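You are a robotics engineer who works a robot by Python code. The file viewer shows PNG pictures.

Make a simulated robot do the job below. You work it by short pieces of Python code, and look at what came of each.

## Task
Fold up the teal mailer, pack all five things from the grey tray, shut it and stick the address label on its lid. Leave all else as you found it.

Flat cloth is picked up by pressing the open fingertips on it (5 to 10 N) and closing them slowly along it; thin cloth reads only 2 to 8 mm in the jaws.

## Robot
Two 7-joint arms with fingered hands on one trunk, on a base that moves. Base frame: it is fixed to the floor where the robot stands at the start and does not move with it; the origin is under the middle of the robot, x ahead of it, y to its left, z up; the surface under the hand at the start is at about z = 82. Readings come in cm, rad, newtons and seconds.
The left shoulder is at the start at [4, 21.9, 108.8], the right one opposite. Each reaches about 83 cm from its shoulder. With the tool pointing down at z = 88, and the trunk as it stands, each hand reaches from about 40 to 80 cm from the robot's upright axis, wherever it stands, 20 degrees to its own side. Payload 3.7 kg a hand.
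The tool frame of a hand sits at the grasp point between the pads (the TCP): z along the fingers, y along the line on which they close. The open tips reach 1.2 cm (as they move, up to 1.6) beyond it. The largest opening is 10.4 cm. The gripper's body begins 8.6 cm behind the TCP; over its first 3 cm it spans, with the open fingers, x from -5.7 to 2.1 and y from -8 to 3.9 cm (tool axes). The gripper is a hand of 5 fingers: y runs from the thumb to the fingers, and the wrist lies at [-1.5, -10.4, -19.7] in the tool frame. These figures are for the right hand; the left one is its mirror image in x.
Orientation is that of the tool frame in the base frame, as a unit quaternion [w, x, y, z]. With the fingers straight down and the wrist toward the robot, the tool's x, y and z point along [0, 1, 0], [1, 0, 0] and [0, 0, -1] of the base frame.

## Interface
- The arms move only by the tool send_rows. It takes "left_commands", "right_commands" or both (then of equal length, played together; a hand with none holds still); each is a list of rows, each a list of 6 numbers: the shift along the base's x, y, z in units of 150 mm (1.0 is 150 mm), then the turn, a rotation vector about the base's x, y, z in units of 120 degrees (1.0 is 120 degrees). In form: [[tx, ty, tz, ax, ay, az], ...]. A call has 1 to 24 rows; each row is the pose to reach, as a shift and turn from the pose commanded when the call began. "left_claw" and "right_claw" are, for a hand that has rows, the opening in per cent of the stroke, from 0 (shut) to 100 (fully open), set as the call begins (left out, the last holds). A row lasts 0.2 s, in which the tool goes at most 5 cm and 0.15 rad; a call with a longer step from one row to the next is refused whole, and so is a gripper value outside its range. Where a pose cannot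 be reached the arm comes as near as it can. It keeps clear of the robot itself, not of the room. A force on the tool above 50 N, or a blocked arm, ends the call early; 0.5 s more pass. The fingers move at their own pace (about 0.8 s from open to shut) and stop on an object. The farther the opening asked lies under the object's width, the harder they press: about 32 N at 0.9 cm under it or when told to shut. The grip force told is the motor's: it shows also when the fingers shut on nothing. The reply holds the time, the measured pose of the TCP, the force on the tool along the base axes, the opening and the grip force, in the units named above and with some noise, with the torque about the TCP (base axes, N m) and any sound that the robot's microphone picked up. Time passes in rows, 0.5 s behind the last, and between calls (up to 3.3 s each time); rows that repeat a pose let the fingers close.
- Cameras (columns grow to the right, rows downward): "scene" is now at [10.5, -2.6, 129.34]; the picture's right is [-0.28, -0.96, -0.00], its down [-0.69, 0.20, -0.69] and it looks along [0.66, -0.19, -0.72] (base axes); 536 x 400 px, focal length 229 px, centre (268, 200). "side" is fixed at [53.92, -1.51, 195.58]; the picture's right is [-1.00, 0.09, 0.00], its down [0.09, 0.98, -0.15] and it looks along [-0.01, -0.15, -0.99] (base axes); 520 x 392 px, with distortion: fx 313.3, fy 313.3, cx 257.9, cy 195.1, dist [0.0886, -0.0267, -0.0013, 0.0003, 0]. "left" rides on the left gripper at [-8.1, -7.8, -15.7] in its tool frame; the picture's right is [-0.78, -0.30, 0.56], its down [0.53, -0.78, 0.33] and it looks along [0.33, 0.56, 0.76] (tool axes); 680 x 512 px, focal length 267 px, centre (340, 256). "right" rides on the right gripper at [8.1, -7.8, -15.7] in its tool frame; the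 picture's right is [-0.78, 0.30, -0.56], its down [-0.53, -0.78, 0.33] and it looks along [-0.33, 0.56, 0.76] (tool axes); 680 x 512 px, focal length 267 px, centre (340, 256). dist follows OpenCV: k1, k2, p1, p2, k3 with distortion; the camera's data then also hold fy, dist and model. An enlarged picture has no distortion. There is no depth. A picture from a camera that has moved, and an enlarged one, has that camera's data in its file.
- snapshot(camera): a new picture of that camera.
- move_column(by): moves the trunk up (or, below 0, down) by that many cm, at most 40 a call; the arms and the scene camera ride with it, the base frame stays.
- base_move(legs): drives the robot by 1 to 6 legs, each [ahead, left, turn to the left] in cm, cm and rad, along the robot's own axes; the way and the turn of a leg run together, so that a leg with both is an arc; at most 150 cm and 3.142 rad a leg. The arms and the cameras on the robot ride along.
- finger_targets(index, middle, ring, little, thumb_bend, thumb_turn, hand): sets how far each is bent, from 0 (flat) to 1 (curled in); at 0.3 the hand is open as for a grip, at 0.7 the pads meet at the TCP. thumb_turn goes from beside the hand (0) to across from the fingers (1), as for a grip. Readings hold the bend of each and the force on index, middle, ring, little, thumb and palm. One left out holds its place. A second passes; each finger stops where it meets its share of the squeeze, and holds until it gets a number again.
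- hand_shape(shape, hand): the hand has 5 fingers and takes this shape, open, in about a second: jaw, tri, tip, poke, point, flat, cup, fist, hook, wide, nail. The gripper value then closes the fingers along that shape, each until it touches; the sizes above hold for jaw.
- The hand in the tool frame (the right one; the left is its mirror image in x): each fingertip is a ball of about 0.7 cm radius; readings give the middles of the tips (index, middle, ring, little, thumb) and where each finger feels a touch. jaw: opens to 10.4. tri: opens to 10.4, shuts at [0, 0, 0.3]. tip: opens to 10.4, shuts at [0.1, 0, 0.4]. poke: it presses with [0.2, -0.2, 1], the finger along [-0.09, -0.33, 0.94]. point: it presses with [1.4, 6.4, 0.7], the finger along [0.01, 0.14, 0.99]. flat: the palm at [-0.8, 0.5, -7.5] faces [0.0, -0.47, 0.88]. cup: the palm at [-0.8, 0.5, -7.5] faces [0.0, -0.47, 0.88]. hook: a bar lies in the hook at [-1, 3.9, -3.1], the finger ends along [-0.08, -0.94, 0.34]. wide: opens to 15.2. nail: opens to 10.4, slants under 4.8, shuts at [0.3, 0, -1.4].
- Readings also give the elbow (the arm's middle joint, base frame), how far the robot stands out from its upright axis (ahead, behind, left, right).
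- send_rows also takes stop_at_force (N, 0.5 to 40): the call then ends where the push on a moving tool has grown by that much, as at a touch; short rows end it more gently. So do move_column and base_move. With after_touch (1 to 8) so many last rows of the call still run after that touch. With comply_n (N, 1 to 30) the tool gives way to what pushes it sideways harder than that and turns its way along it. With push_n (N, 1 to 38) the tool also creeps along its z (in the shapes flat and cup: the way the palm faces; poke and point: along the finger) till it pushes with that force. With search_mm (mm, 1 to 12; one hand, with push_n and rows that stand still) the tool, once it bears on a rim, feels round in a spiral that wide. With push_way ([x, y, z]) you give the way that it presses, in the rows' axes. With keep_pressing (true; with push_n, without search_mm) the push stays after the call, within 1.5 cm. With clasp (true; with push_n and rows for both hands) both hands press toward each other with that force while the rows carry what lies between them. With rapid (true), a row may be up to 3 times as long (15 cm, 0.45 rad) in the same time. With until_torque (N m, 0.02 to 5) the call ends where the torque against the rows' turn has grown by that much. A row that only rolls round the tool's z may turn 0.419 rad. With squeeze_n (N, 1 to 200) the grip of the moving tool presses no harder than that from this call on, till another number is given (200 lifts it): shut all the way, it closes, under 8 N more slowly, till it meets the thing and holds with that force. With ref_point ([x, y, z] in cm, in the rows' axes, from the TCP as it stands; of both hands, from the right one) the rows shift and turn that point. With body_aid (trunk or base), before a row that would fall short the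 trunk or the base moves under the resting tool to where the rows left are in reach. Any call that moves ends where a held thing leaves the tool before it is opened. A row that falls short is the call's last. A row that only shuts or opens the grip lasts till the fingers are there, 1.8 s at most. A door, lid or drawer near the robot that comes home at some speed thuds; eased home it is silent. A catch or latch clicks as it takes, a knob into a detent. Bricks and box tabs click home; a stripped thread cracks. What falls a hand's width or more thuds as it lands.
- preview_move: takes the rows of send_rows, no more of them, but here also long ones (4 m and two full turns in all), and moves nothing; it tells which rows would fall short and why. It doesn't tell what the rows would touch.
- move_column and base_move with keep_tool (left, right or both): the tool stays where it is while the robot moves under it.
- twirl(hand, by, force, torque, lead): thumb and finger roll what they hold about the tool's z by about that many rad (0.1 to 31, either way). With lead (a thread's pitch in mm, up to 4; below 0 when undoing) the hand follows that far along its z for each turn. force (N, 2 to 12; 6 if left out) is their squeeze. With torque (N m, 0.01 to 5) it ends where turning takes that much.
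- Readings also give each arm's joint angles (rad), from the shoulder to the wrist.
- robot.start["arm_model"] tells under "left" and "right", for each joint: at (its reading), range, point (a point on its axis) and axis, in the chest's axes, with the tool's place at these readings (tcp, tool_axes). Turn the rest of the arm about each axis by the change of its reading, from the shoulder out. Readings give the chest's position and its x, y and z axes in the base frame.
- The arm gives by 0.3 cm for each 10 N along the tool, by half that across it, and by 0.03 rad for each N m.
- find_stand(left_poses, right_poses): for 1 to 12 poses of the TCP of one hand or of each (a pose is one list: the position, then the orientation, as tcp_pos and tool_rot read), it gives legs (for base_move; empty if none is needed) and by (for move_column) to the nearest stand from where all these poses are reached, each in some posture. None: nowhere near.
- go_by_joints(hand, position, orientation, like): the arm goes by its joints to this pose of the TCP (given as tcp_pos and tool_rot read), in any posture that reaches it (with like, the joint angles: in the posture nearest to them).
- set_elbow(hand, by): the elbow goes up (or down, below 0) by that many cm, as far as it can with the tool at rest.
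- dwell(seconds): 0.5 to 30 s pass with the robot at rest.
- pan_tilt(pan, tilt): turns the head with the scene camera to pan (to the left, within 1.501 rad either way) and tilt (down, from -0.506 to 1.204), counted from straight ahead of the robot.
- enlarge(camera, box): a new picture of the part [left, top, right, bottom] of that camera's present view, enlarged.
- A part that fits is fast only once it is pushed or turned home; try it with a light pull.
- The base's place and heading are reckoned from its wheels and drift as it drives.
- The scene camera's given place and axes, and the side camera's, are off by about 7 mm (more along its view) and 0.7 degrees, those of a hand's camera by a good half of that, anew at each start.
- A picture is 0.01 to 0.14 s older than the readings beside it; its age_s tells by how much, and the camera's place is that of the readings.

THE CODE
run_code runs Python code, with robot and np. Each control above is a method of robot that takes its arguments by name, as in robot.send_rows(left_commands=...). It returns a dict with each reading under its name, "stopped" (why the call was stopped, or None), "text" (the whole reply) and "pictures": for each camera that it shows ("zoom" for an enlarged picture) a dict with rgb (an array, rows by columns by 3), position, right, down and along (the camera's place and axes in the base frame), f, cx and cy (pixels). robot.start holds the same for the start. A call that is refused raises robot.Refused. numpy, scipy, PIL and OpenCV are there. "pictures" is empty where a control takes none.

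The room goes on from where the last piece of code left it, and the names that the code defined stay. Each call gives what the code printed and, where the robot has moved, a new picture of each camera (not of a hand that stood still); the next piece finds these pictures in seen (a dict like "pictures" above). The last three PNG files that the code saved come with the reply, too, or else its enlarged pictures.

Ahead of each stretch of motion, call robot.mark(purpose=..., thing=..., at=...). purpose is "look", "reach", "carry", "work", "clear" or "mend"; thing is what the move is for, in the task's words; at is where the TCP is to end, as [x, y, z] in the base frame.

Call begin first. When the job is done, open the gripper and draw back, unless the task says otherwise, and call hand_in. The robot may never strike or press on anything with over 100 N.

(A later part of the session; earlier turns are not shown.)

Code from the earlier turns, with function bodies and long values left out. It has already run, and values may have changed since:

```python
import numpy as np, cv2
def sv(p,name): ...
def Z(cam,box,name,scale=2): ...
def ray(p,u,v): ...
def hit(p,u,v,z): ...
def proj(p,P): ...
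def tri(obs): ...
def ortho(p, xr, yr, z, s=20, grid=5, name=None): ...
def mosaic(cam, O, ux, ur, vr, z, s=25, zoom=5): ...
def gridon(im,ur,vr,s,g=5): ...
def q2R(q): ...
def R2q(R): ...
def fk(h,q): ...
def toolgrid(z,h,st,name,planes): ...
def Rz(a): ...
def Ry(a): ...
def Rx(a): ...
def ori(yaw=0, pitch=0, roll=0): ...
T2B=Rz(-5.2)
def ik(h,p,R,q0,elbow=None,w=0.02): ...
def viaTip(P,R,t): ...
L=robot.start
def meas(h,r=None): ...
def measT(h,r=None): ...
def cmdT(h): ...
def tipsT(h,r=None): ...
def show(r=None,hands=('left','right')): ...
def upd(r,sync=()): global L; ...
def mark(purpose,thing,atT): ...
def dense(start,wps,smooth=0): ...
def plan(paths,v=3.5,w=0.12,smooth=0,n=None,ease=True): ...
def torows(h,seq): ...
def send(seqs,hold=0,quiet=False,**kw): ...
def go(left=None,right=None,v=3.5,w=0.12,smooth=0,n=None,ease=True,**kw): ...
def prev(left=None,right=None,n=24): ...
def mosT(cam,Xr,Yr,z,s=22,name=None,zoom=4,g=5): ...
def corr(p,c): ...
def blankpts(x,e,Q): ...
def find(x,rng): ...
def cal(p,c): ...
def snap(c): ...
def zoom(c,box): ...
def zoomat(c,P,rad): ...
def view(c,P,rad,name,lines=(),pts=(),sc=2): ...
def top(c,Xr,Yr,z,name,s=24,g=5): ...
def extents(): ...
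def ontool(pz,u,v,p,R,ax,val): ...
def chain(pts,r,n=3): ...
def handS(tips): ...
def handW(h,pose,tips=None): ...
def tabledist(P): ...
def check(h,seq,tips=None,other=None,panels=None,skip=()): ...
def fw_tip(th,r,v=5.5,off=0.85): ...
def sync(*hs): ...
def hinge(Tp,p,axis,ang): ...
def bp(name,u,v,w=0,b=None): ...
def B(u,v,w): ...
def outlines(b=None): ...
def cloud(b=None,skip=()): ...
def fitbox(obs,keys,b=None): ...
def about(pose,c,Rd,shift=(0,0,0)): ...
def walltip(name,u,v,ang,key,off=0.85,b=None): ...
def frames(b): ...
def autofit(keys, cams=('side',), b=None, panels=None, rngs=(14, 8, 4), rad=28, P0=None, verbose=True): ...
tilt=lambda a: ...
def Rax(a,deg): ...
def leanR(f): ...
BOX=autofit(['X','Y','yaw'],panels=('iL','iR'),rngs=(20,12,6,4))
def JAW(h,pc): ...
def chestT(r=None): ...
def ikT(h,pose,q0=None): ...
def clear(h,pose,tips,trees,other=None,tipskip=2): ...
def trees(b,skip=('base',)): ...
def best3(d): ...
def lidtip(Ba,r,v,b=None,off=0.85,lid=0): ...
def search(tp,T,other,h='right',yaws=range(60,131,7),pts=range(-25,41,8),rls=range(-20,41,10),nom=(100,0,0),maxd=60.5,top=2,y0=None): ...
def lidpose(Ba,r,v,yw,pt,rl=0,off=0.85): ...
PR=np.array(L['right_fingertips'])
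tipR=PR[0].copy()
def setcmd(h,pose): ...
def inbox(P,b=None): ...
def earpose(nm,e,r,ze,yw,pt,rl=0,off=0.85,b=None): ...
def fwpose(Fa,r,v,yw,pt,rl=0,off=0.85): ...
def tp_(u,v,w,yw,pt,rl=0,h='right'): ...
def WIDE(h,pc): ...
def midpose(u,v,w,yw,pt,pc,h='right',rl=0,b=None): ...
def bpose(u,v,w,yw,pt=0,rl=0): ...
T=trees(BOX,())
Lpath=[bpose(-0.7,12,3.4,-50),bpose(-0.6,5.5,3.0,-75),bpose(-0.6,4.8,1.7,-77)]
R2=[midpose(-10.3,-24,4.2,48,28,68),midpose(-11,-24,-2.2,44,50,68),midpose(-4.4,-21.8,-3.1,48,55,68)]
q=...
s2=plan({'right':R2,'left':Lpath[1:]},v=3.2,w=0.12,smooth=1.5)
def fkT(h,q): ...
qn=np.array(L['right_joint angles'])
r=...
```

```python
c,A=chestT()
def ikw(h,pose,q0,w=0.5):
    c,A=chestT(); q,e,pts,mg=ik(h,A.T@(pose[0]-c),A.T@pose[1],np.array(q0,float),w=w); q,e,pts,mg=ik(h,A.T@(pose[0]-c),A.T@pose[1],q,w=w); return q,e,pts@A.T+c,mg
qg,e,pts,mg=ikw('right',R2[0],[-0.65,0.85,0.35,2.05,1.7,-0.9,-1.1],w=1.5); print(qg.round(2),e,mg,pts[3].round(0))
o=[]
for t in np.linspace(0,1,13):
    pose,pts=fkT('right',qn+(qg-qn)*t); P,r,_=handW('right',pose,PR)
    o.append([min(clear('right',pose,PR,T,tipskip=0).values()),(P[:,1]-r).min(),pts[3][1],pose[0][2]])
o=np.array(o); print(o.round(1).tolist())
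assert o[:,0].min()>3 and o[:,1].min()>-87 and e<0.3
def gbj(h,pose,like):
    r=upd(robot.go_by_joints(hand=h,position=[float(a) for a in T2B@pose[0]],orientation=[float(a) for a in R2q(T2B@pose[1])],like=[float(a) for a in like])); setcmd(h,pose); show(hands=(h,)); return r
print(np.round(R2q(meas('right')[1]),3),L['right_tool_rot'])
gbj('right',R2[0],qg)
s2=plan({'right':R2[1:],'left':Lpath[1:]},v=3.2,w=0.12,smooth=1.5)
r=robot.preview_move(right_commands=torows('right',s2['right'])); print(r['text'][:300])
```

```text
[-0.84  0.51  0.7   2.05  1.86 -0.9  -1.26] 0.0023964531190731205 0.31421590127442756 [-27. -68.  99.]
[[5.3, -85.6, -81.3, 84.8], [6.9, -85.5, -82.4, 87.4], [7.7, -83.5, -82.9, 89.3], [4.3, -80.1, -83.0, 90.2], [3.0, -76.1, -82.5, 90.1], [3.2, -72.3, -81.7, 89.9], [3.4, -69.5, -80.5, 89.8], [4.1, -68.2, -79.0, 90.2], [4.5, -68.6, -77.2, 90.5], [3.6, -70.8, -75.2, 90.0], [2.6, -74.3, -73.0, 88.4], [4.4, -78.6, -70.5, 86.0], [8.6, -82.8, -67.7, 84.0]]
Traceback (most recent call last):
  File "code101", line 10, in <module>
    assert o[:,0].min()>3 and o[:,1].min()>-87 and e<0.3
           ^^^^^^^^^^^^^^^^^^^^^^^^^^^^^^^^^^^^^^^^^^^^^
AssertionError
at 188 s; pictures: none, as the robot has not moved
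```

```python
def gbj(h,pose,like):
    r=upd(robot.go_by_joints(hand=h,position=[float(a) for a in T2B@pose[0]],orientation=[float(a) for a in R2q(T2B@pose[1])],like=[float(a) for a in like])); setcmd(h,pose); show(hands=(h,)); return r
qq=np.array(R2q(meas('right')[1])); assert abs(abs(qq@np.array(L['right_tool_rot']))-1)<0.01
gbj('right',R2[0],[-0.55,0.24,0.86,2.05,1.61,-1.31,-1.18])
s2=plan({'right':R2[1:],'left':Lpath[1:]},v=3.2,w=0.12,smooth=1.5)
r=robot.preview_move(right_commands=torows('right',s2['right'])); print(r['text'][:300])
if r['text'].startswith('every row') and not L['stopped']:
    send(s2,right_claw=68)
    print(L['right_fingertips'],L['right_shape'])
z=view('side',bp('base',0,-6,0),24,'a.png',lines=outlines())
z2=view('scene',bp('base',0,-6,3),24,'b.png',lines=outlines())
```

```text
t 193.9 stopped: None | chest [-10.9 -29.5 118.4]
  right T [ 15.92 -66.17  83.94] dcmd [-0.07  0.05 -0.06] drot 0.002 F [-0.6  0.7 -0.6] w 4.99 ff [0.1, 0.0, 0.0, 0.0, 0.0, 0.1] elb [-23. -61.  92.] q [-0.57  0.25  0.85  2.06  1.62 -1.28 -1.18]
every row is in reach
right fingertips at the last pose, as now bent (base frame): [[20.3, -64.1, 83.8], [13.7, -69.9, 77.2], [13.9, -71.5, 77.3], [14.0, -72.6, 77.6], [16.8, -65.6, 78.7]]
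t 195.7 stopped: None | chest [-11.  -29.4 118.3]
  left T [ 38.13 -39.29  83.86] dcmd [-0.28 -0.02  0.03] drot 0.009 F [-0.1 -0.1 -0.1] w 8.3 ff [0.1, 0.0, 0.0, 0.0, 0.1, 0.0] elb [ 20.  -7. 102.] q [ 0.99  0.07 -1.06  1.13  1.3  -1.2  -0.8 ]
  right T [ 23.67 -64.73  74.74] dcmd [-0.03  0.1   0.22] drot 0.003 F [-0.   0.2  0.2] w 9.82 ff [0.0, 0.1, 0.0, 0.0, 0.1, 0.1] elb [-15. -60.  89.] q [-0.3   0.24  0.61  1.34  2.1  -1.28 -1.92]
  > left joints allow a turn about the tool's z of: [0.698, -2.094]
  > right joints allow a turn about the tool's z of: [1.222, -1.745]
[[0.69, 5.71, 0.3], [-1.15, 5.82, 0.39], [-2.79, 5.85, 0.09], [-4.24, 5.76, -1.83], [0.05, -5.87, 0.09]] wide
at 196 s; pictures: scene, right, left, side, a.png, b.png
```

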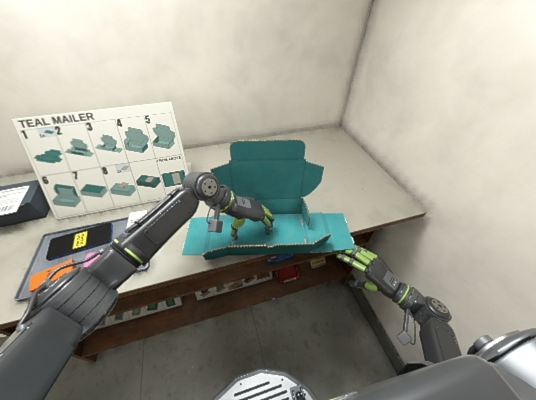

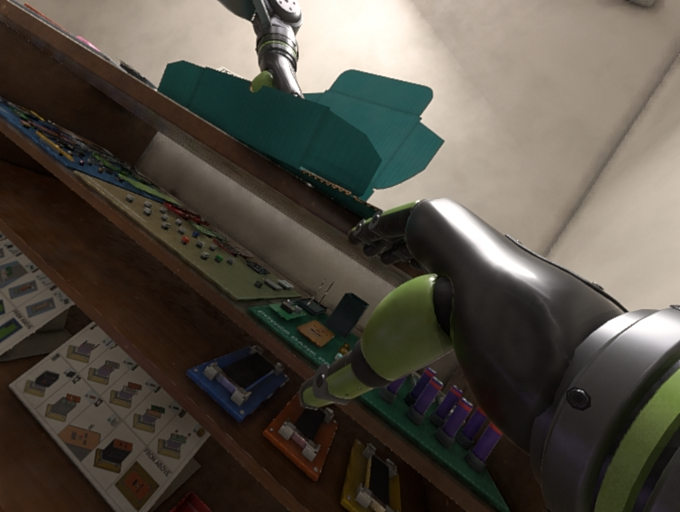

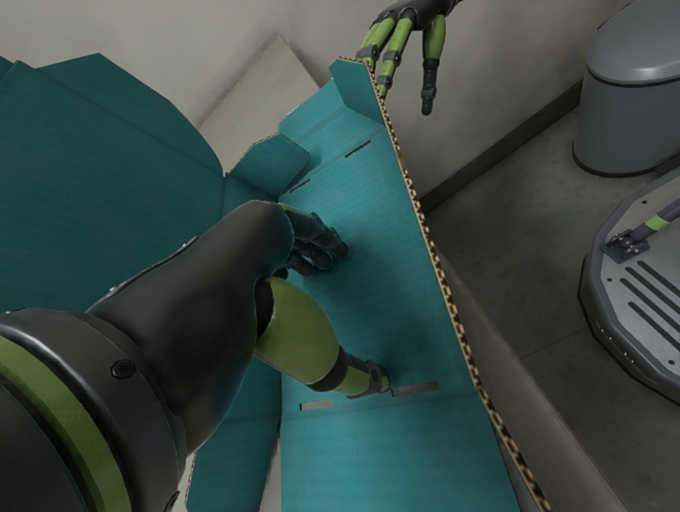

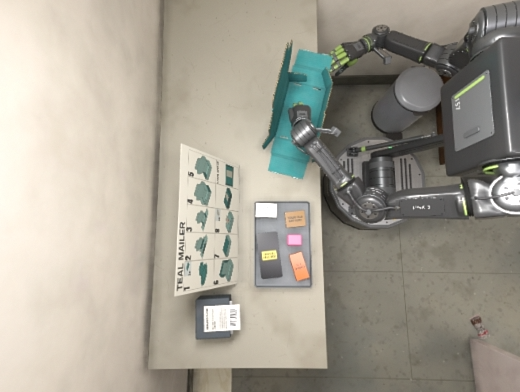

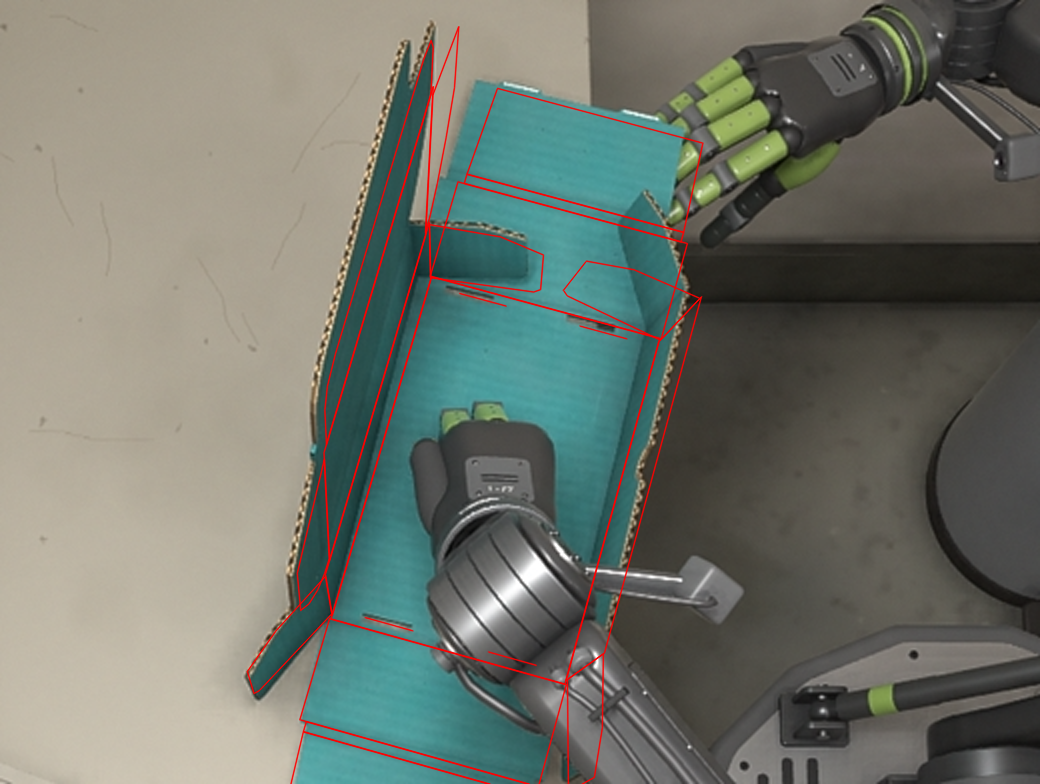

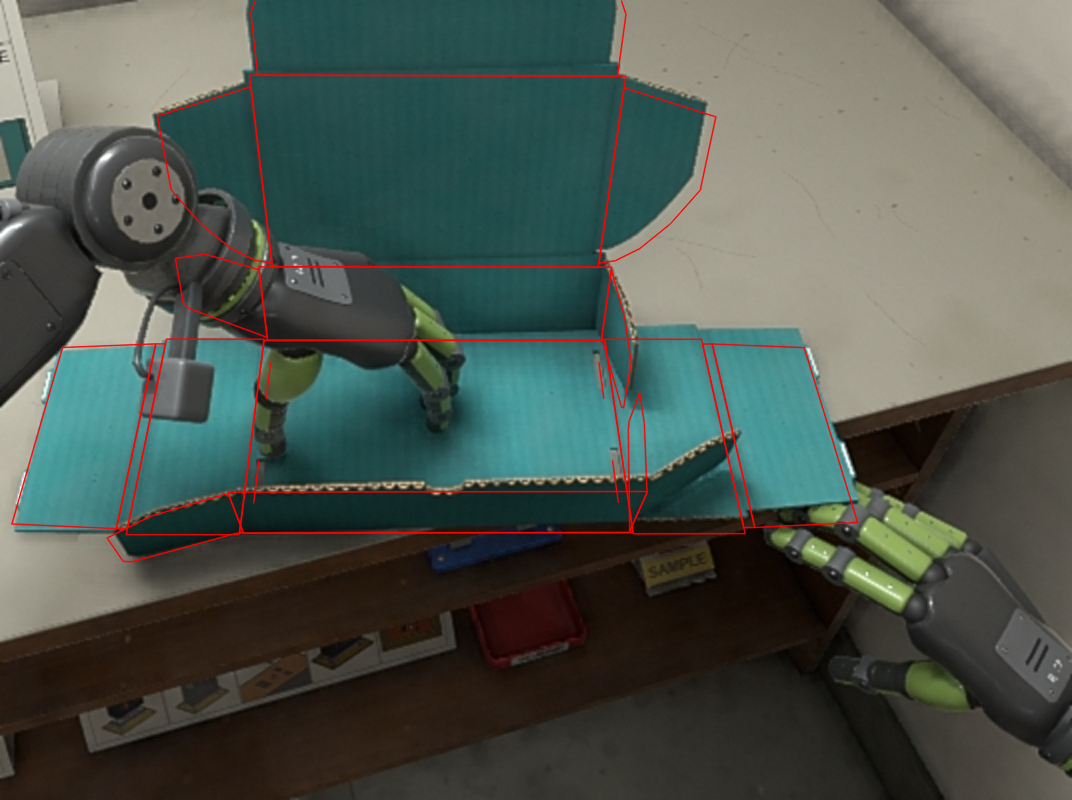

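```python
b=autofit(['X','Y','yaw','B','F'],cams=('side',),b=dict(BOX,X=38.3,Y=-44.4,yaw=-14.3,eFR=28),rngs=(12,8,4),panels=('iR','iL','dL','dR','tuck','eBL','F'),rad=28,P0=B(0,0,2))
b=fitbox([(z2,738,432,'eFR',-11.64,-17.75),(z,647,192,'eFR',-11.64,-17.75),(z2,635,345,'eBR',11.64,-17.75),(z,526,240,'eBR',11.64,-17.75)],['eFR','eBR'],b)
BOX.update(b)
z3=view('side',bp('base',0,-6,0),24,'a.png',lines=outlines())
z4=view('left',bp('base',-2,-11,2),12,'b.png',lines=outlines())
print(inbox(measT('left')[0]),[inbox(t).round(1) for t in tipsT('right')])
```

```text
{'X': 38.07, 'Y': -44.26, 'yaw': -14.02, 'B': 82.58, 'F': 81.02} [128] med res 0.29
{'eFR': 28.32, 'eBR': 82.04} res [0.16 0.11 0.28 0.22]
[-1.15455652  4.84208607  1.64      ] [array([ -7.1, -20.3,  -3. ]), array([ -5.6, -21.5,  -2.9]), array([ -4.6, -22.8,  -2.7]), array([ -4.7, -25. ,  -1.7]), array([-11.3, -25.7, -12.3])]
at 196 s; pictures: a.png, b.png
```

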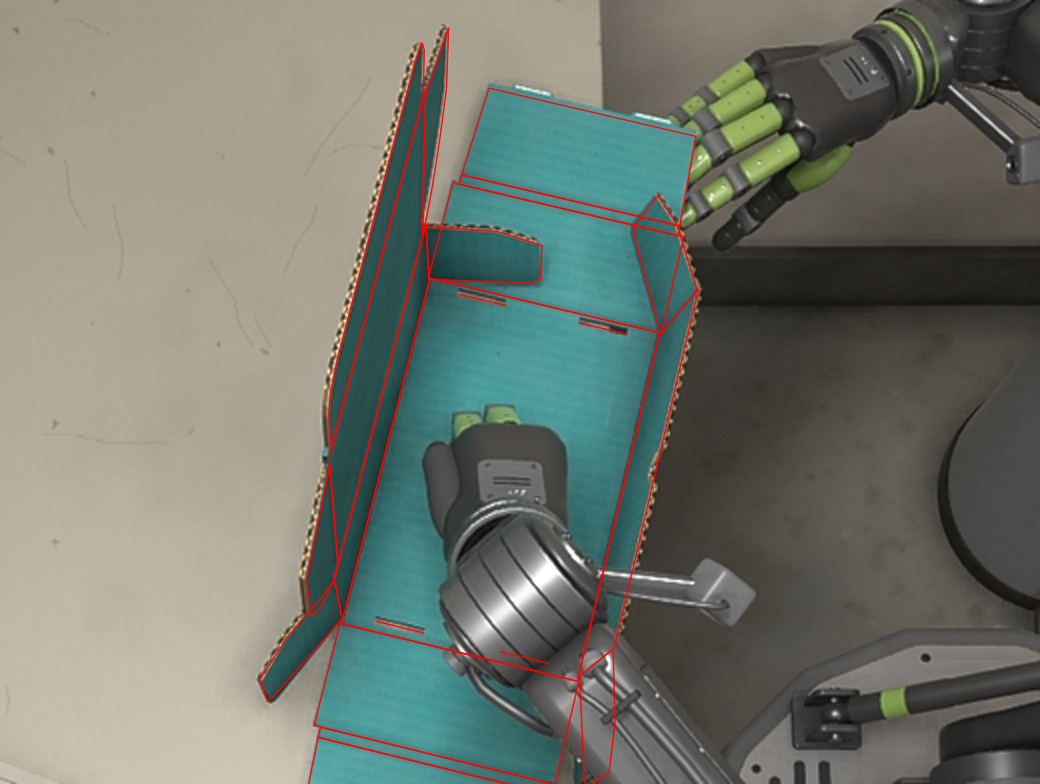

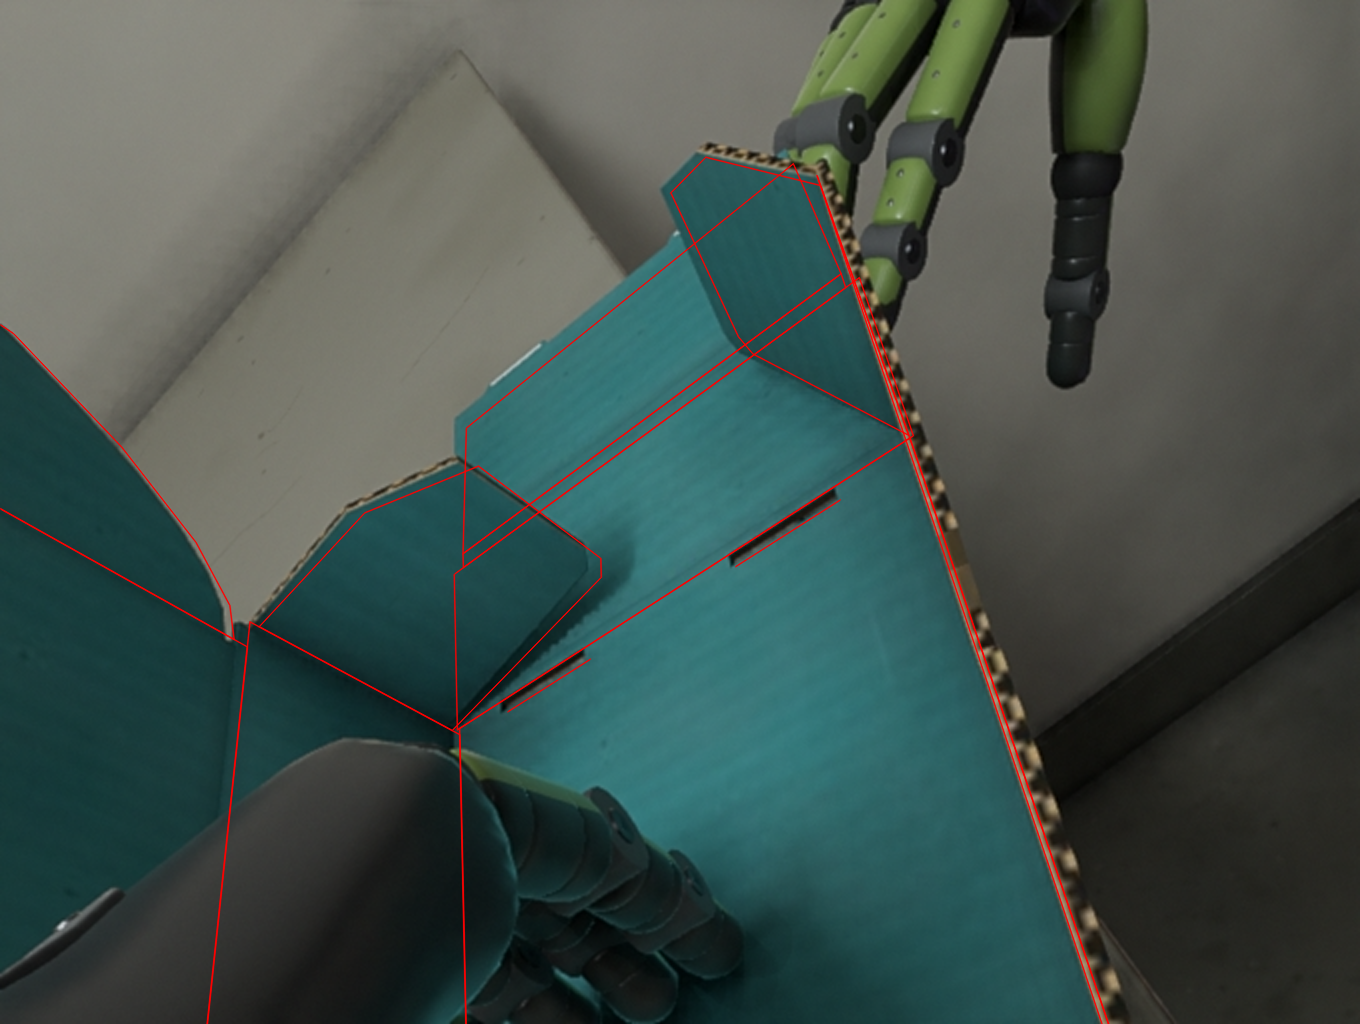

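```python
ub,vb=Rz(BOX['yaw'])[:,0],Rz(BOX['yaw'])[:,1]; T=trees(BOX,())
out=[midpose(-10,-23.5,-2.2,46,50,68),midpose(-12,-23,3.0,48,30,68)]
EF=[(12,5.3,2.0,58,8),(40,5.2,1.7,65,3),(68,5,1.6,74,2),(95,5,1.6,84,1),(120,5,1.6,92,0),(146,5,1.6,96,-2)]
ef=[earpose('eFR',*s) for s in EF]
R1=[earpose('eFR',120,5,1.8,92,0),earpose('eFR',92,5.1,2.0,84,1),tp_(-2.8,-15.3,3.8,74,3),tp_(-6,-19.5,5.6,56,10)]
R2=[midpose(-10.3,-24,4.2,46,28,68),midpose(-11,-24,-2.2,44,50,68),midpose(-4.9,-21.8,-3.1,48,55,68)]
seq=out+ef+R1+R2; q=None
for i,p in enumerate(seq):
    q,e,pts,mg=ikT('right',p,q); tips=PR if 1<i<12 else WIDE('right',68)
    c=clear('right',p,tips,T,handW('left',measT('left')),tipskip=0); c.pop('eFR'); print(i,best3(c),'%.2f %.2f'%(e,mg),pts[5].round(0))
print(best3(clear('right',out[1],PR,T,tipskip=0)))
r=robot.preview_move(right_commands=torows('right',seq)); print(r['text'][:400])
```

```text
0 iR 2.3, tR 5.6, sR 5.8 0.00 0.58 [  1. -79.  80.]
1 iR 4.7, tR 6.8, sR 7.0 0.00 0.52 [  1. -78.  94.]
2 sR 1.3, tR 1.7, iR 1.8 0.00 0.56 [ 13. -76.  99.]
3 iR 1.3, sR 1.4, table 1.9 0.00 0.67 [ 19. -76. 101.]
4 iR 1.3, sR 1.5, table 1.6 0.00 0.82 [ 24. -76. 101.]
5 iR 1.5, tR 1.5, sR 1.6 0.00 0.83 [ 29. -75. 102.]
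6 base 1.6, sR 1.6, table 1.7 0.00 0.79 [ 32. -73. 102.]
7 base 1.4, eBR 1.4, table 1.5 0.00 0.80 [ 32. -70. 102.]
8 base 1.8, sR 1.8, table 1.9 0.00 0.80 [ 32. -73. 102.]
9 iR 1.9, tR 2.0, sR 2.0 0.00 0.84 [ 28. -75. 102.]
10 iR 2.7, sR 3.1, table 3.1 0.00 0.84 [ 24. -78. 102.]
11 iR 4.8, tR 5.0, sR 5.1 0.00 0.58 [ 12. -79. 101.]
12 iR 4.6, tR 7.0, sR 7.2 0.00 0.49 [  2. -78.  97.]
13 iR 3.3, tR 6.6, sR 6.7 0.00 0.54 [ -1. -78.  80.]
14 iR 0.6, table 1.7, tR 3.1 0.00 0.62 [  7. -79.  77.]
eFR 7.8, iR 8.6, sR 8.6
every row is in reach
right fingertips at the last pose, as now bent (base frame): [[21.2, -65.1, 79.1], [22.0, -66.5, 79.0], [22.7, -68.1, 79.3], [21.9, -70.3, 80.3], [15.4, -68.9, 69.6]]
at 196 s; pictures: scene, side
```

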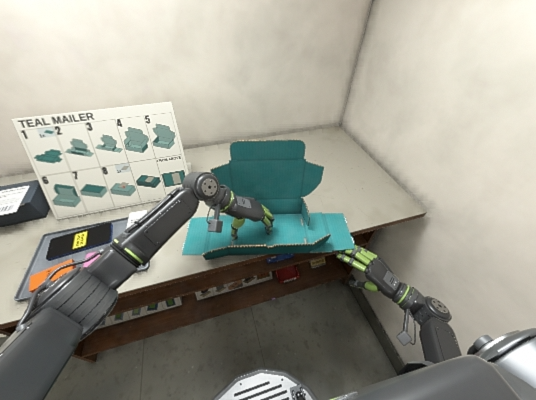

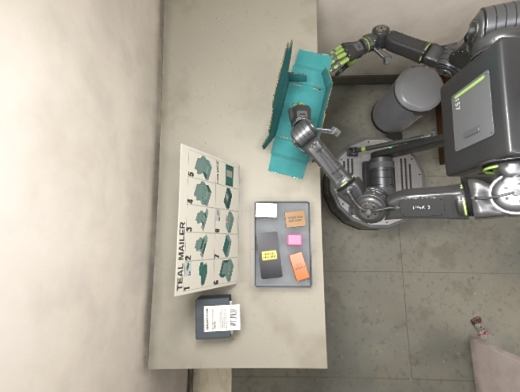

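```python
HL=bpose(-0.6,4.6,1.1,-79)
mark('work','teal mailer: hold the base down',HL[0])
go(left=[HL],n=2,ease=False,hold=2,push_n=26,keep_pressing=True,quiet=True); print(L['left_finger forces'],L['stopped'])
mark('mend','teal mailer: fold the right front ear in again',ef[-1][0])
go(right=out,v=3.2,w=0.12,smooth=1.5,quiet=True); assert not L['stopped']
upd(robot.finger_targets(index=0,middle=1,ring=1,little=1,thumb_bend=.95,thumb_turn=.92,hand='right'))
go(right=ef[:1],v=2.6,w=0.1,quiet=True); print(L['right_fingertips']); assert not L['stopped']
assert np.linalg.norm(np.array(L['right_fingertips'][0])-tipR)<0.7
go(right=ef[1:],v=2.2,w=0.1,smooth=0.5)
z=view('side',bp('base',0,-6,0),20,'a.png',lines=outlines(dict(BOX,eFR=146)))
```

```text
[0.3, 12.7, 0.0, 0.1, 12.0, 0.0] None
[[1.13, 9.65, -2.44], [-0.99, -1.33, -5.04], [-2.41, -2.23, -4.68], [-3.21, -1.54, -2.83], [1.39, 3.0, -2.75]]
t 206.3 stopped: None | chest [-11.2 -29.4 118.3]
  left T [ 38.33 -40.25  83.43] dcmd [ 0.09 -0.28  0.16] drot 0.010 F [-1.7  1.1 27. ] w 8.11 ff [0.1, 11.6, 0.0, 0.0, 15.8, 0.0] elb [ 20.  -8. 101.] q [ 0.99  0.04 -1.06  1.1   1.3  -1.18 -0.83]
  right T [ 32.12 -60.22  82.37] dcmd [-0.18 -0.05  0.15] drot 0.007 F [ 0.1 -0.4  0. ] w 5.16 ff [0.5, 0.0, 0.0, 0.0, 0.0, 0.0] elb [  3. -74. 100.] q [ 0.44  0.83 -0.35  1.54  1.47 -1.5  -1.21]
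  > left_touch: [-, [0.71, 4.92, 1.13], -, -, [-0.24, -5.58, 0.95]]
  > right_touch: [[1.62, 10.65, -2.59], -, -, -, -]
  > right joints allow a turn about the tool's z of: [3.142, -2.269]
at 206 s; pictures: scene, right, left, side, a.png
```

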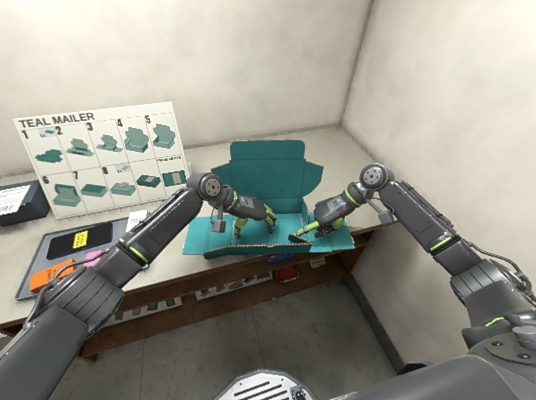

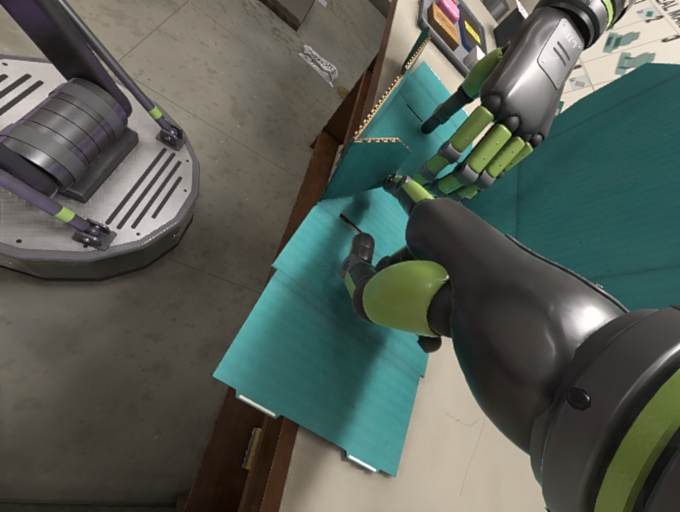

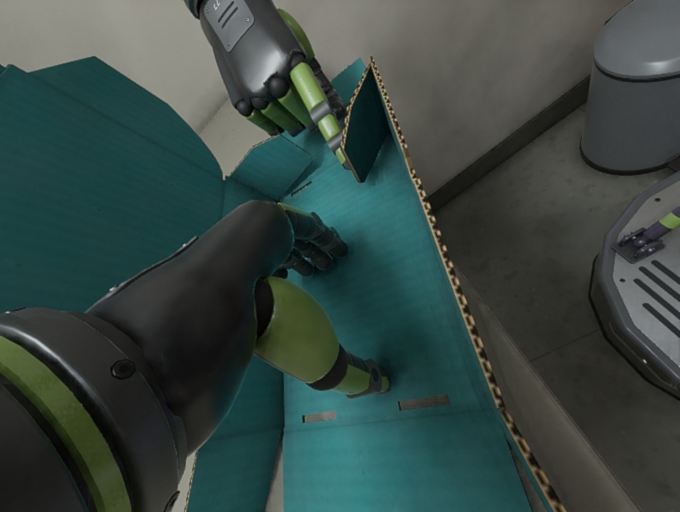

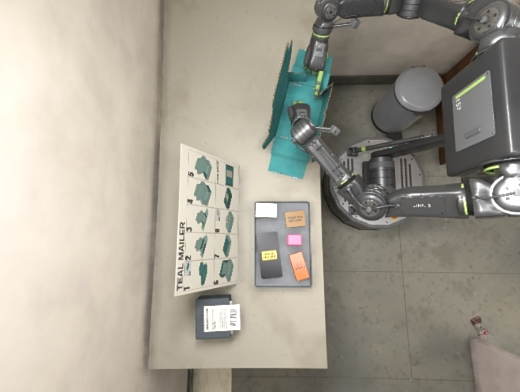

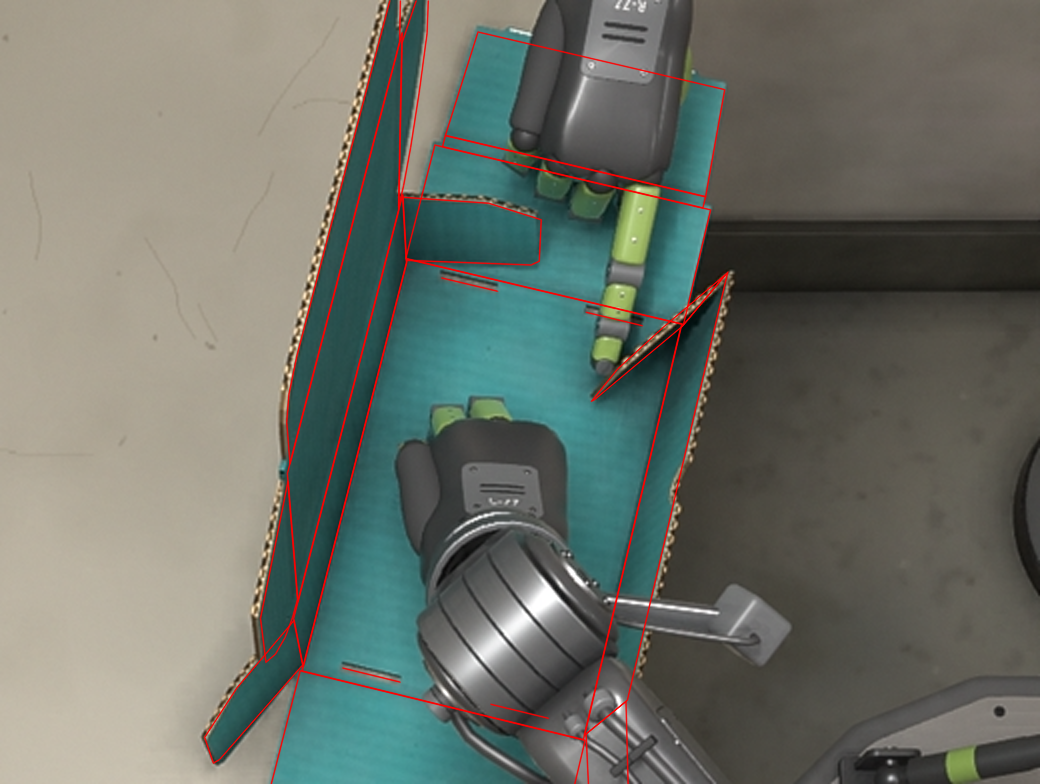

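```python
mark('reach','teal mailer: right side wall',R2[-1][0])
go(right=R1,v=2.6,w=0.11,smooth=1,quiet=True); assert not L['stopped']
s2=plan({'right':R2},v=3.2,w=0.12,smooth=1.5)
r=robot.preview_move(right_commands=torows('right',s2['right'])); assert r['text'].startswith('every row'),r['text']
send(s2,right_claw=68)
z=view('side',bp('base',0,-6,0),22,'a.png',lines=outlines(dict(BOX,eFR=85)))
def arcpt(al,r=10.4): a=np.radians(al); return -11.28-r*np.cos(a), r*np.sin(a)
S1_=[(0,-4.4,49,54),(20,-3.4,52,51),(45,-1.8,62,45),(70,-0.6,77,40),(90,0,86,37),(104,0.1,90,35)]
st1=[midpose(u,*arcpt(al),yw,pt,68) for al,u,yw,pt in S1_]; q=None
OL=handW('left',measT('left'))
for (al,*_),p in zip(S1_,st1):
    q,e,pts,mg=ikT('right',p,q); sR=min(al+6,90); ex=max(0,al+6-90)*1.3
    c=clear('right',p,WIDE('right',68),trees(dict(BOX,eFR=88,sR=sR,tR=ex,iR=ex*0.8),()),OL,tipskip=0); print(al,best3(c),'table %.1f'%c['table'],'%.2f %.2f'%(e,mg),pts[5].round(0))
```

```text
t 211.8 stopped: None | chest [-11.3 -29.4 118.2]
  left T [ 38.35 -40.22  83.44] dcmd [ 0.11 -0.25  0.17] drot 0.007 F [ 1.4  1.9 25.2] w 8.27 ff [0.0, 11.1, 0.0, 0.0, 14.5, 0.0] elb [ 20.  -8. 102.] q [ 0.99  0.04 -1.06  1.09  1.3  -1.18 -0.83]
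  right T [ 24.43 -65.22  74.6 ] dcmd [0.09 0.17 0.08] drot 0.004 F [0.1 0.4 0.1] w 10.59 ff [0.1, 0.5, 0.0, 0.0, 0.0, 0.0] elb [-13. -61.  89.] q [-0.26  0.29  0.58  1.28  2.11 -1.3  -1.93]
  > left_touch: [-, [0.67, 5.04, 1.25], -, -, [-0.42, -5.46, 1.02]]
  > right_touch: [-, [-1.48, 7.08, -4.11], -, -, -]
  > right joints allow a turn about the tool's z of: [1.222, -1.571]
0 iR -0.7, table 1.2, tR 1.7 table 1.2 0.00 0.64 [  8. -79.  81.]
20 iR -0.3, tR 1.7, sR 2.4 table 3.2 0.00 0.69 [  9. -80.  86.]
45 iR -0.2, tR 2.1, sR 2.8 table 5.2 0.00 0.69 [ 15. -81.  92.]
70 iR 0.0, tR 2.6, table 2.7 table 2.7 0.00 0.62 [ 23. -81.  97.]
90 iR 0.2, tR 2.6, table 2.7 table 2.7 0.00 0.58 [ 28. -79.  99.]
104 iR -0.0, table 2.8, tR 3.0 table 2.8 0.00 0.58 [ 30. -77.  99.]
at 212 s; pictures: scene, right, side, a.png
```

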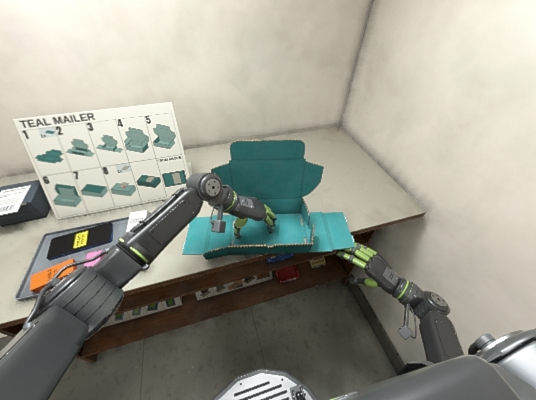

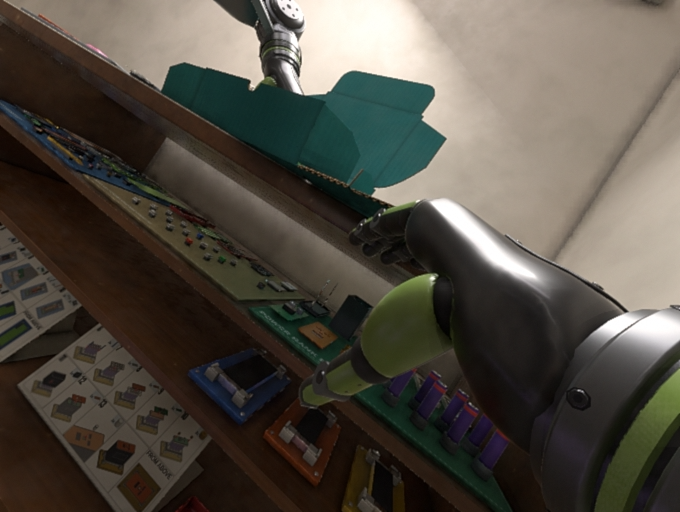

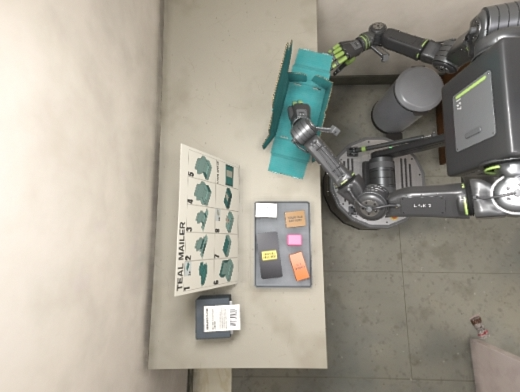

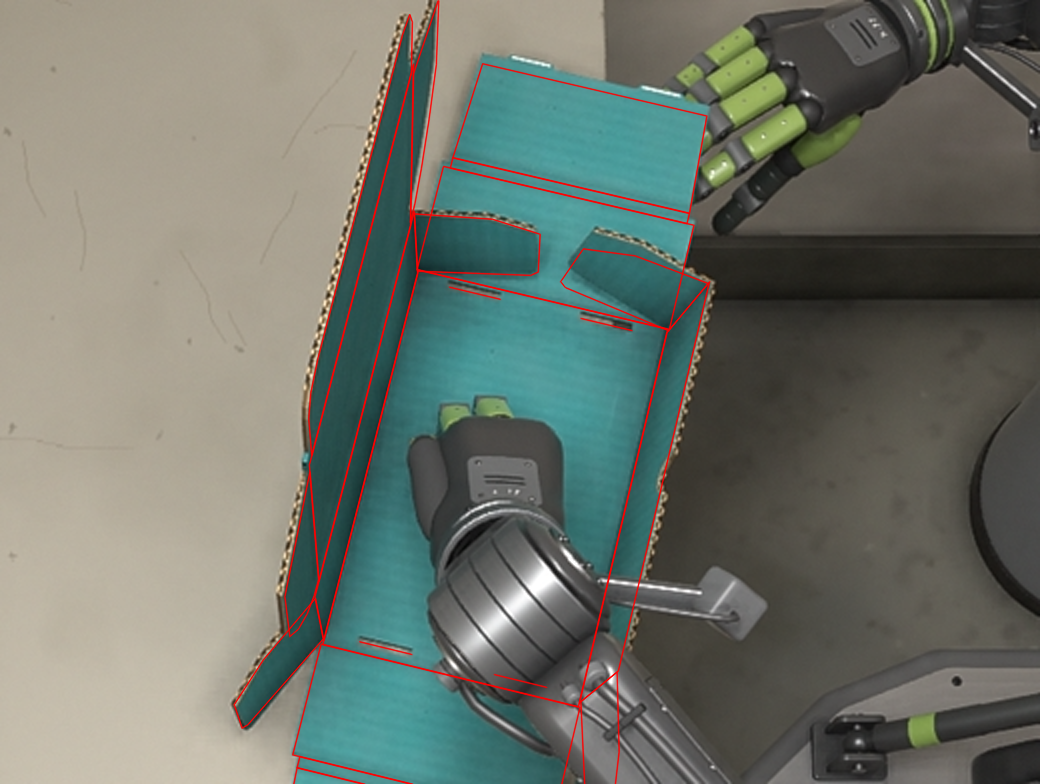

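```python
BOX.update(eFR=76,Y=-44.4)
st1=[midpose(u,*arcpt(al),yw,pt,68) for al,u,yw,pt in S1_]
s=plan({'right':st1},v=2.2,w=0.09,smooth=1)
r=robot.preview_move(right_commands=torows('right',s['right'])); assert r['text'].startswith('every row'),r['text']
mark('work','teal mailer: raise the right side wall',st1[-1][0])
send(s)
print([inbox(t).round(1) for t in tipsT('right')])
b=dict(BOX,sR=90,tR=25,iR=18,eFR=90,eBR=90)
z=view('left',bp('base',0,-11,5),10,'a.png',lines=outlines(b))
z2=view('scene',bp('base',0,-8,4),16,'b.png',lines=outlines(b))
z3=view('right',bp('base',0,-11,5),12,'c.png',lines=outlines(b))
```

```text
t 214.9 stopped: None | chest [-11.2 -29.5 118.3]
  left T [ 38.34 -40.25  83.42] dcmd [ 0.1  -0.28  0.15] drot 0.009 F [-1.1  1.6 25. ] w 8.07 ff [0.0, 12.3, 0.0, 0.0, 13.3, 0.0] elb [ 20.  -8. 102.] q [ 0.99  0.04 -1.06  1.09  1.3  -1.18 -0.84]
  right T [ 33.84 -57.46  89.28] dcmd [0.08 0.11 0.03] drot 0.005 F [ 0.  -2.6  1. ] w 10.35 ff [0.0, 3.0, 0.1, 0.0, 0.0, 0.0] elb [  2. -72.  96.] q [ 0.31  0.7   0.01  1.39  1.92 -1.52 -1.37]
  > left_touch: [-, [0.73, 4.93, 1.22], -, -, [-0.43, -5.67, 1.01]]
  > right_touch: [-, [-0.86, 6.12, 1.13], -, -, -]
  > right joints allow a turn about the tool's z of: [3.84, -1.92]
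[array([-1.5, -8.9, 10. ]), array([ 0.2, -8.7, 10.2]), array([ 1.9, -8.9, 10.3]), array([  3.4, -10.1,  11.9]), array([ -1. , -18.4,   3.5])]
at 215 s; pictures: scene, right, side, a.png, b.png, c.png
```

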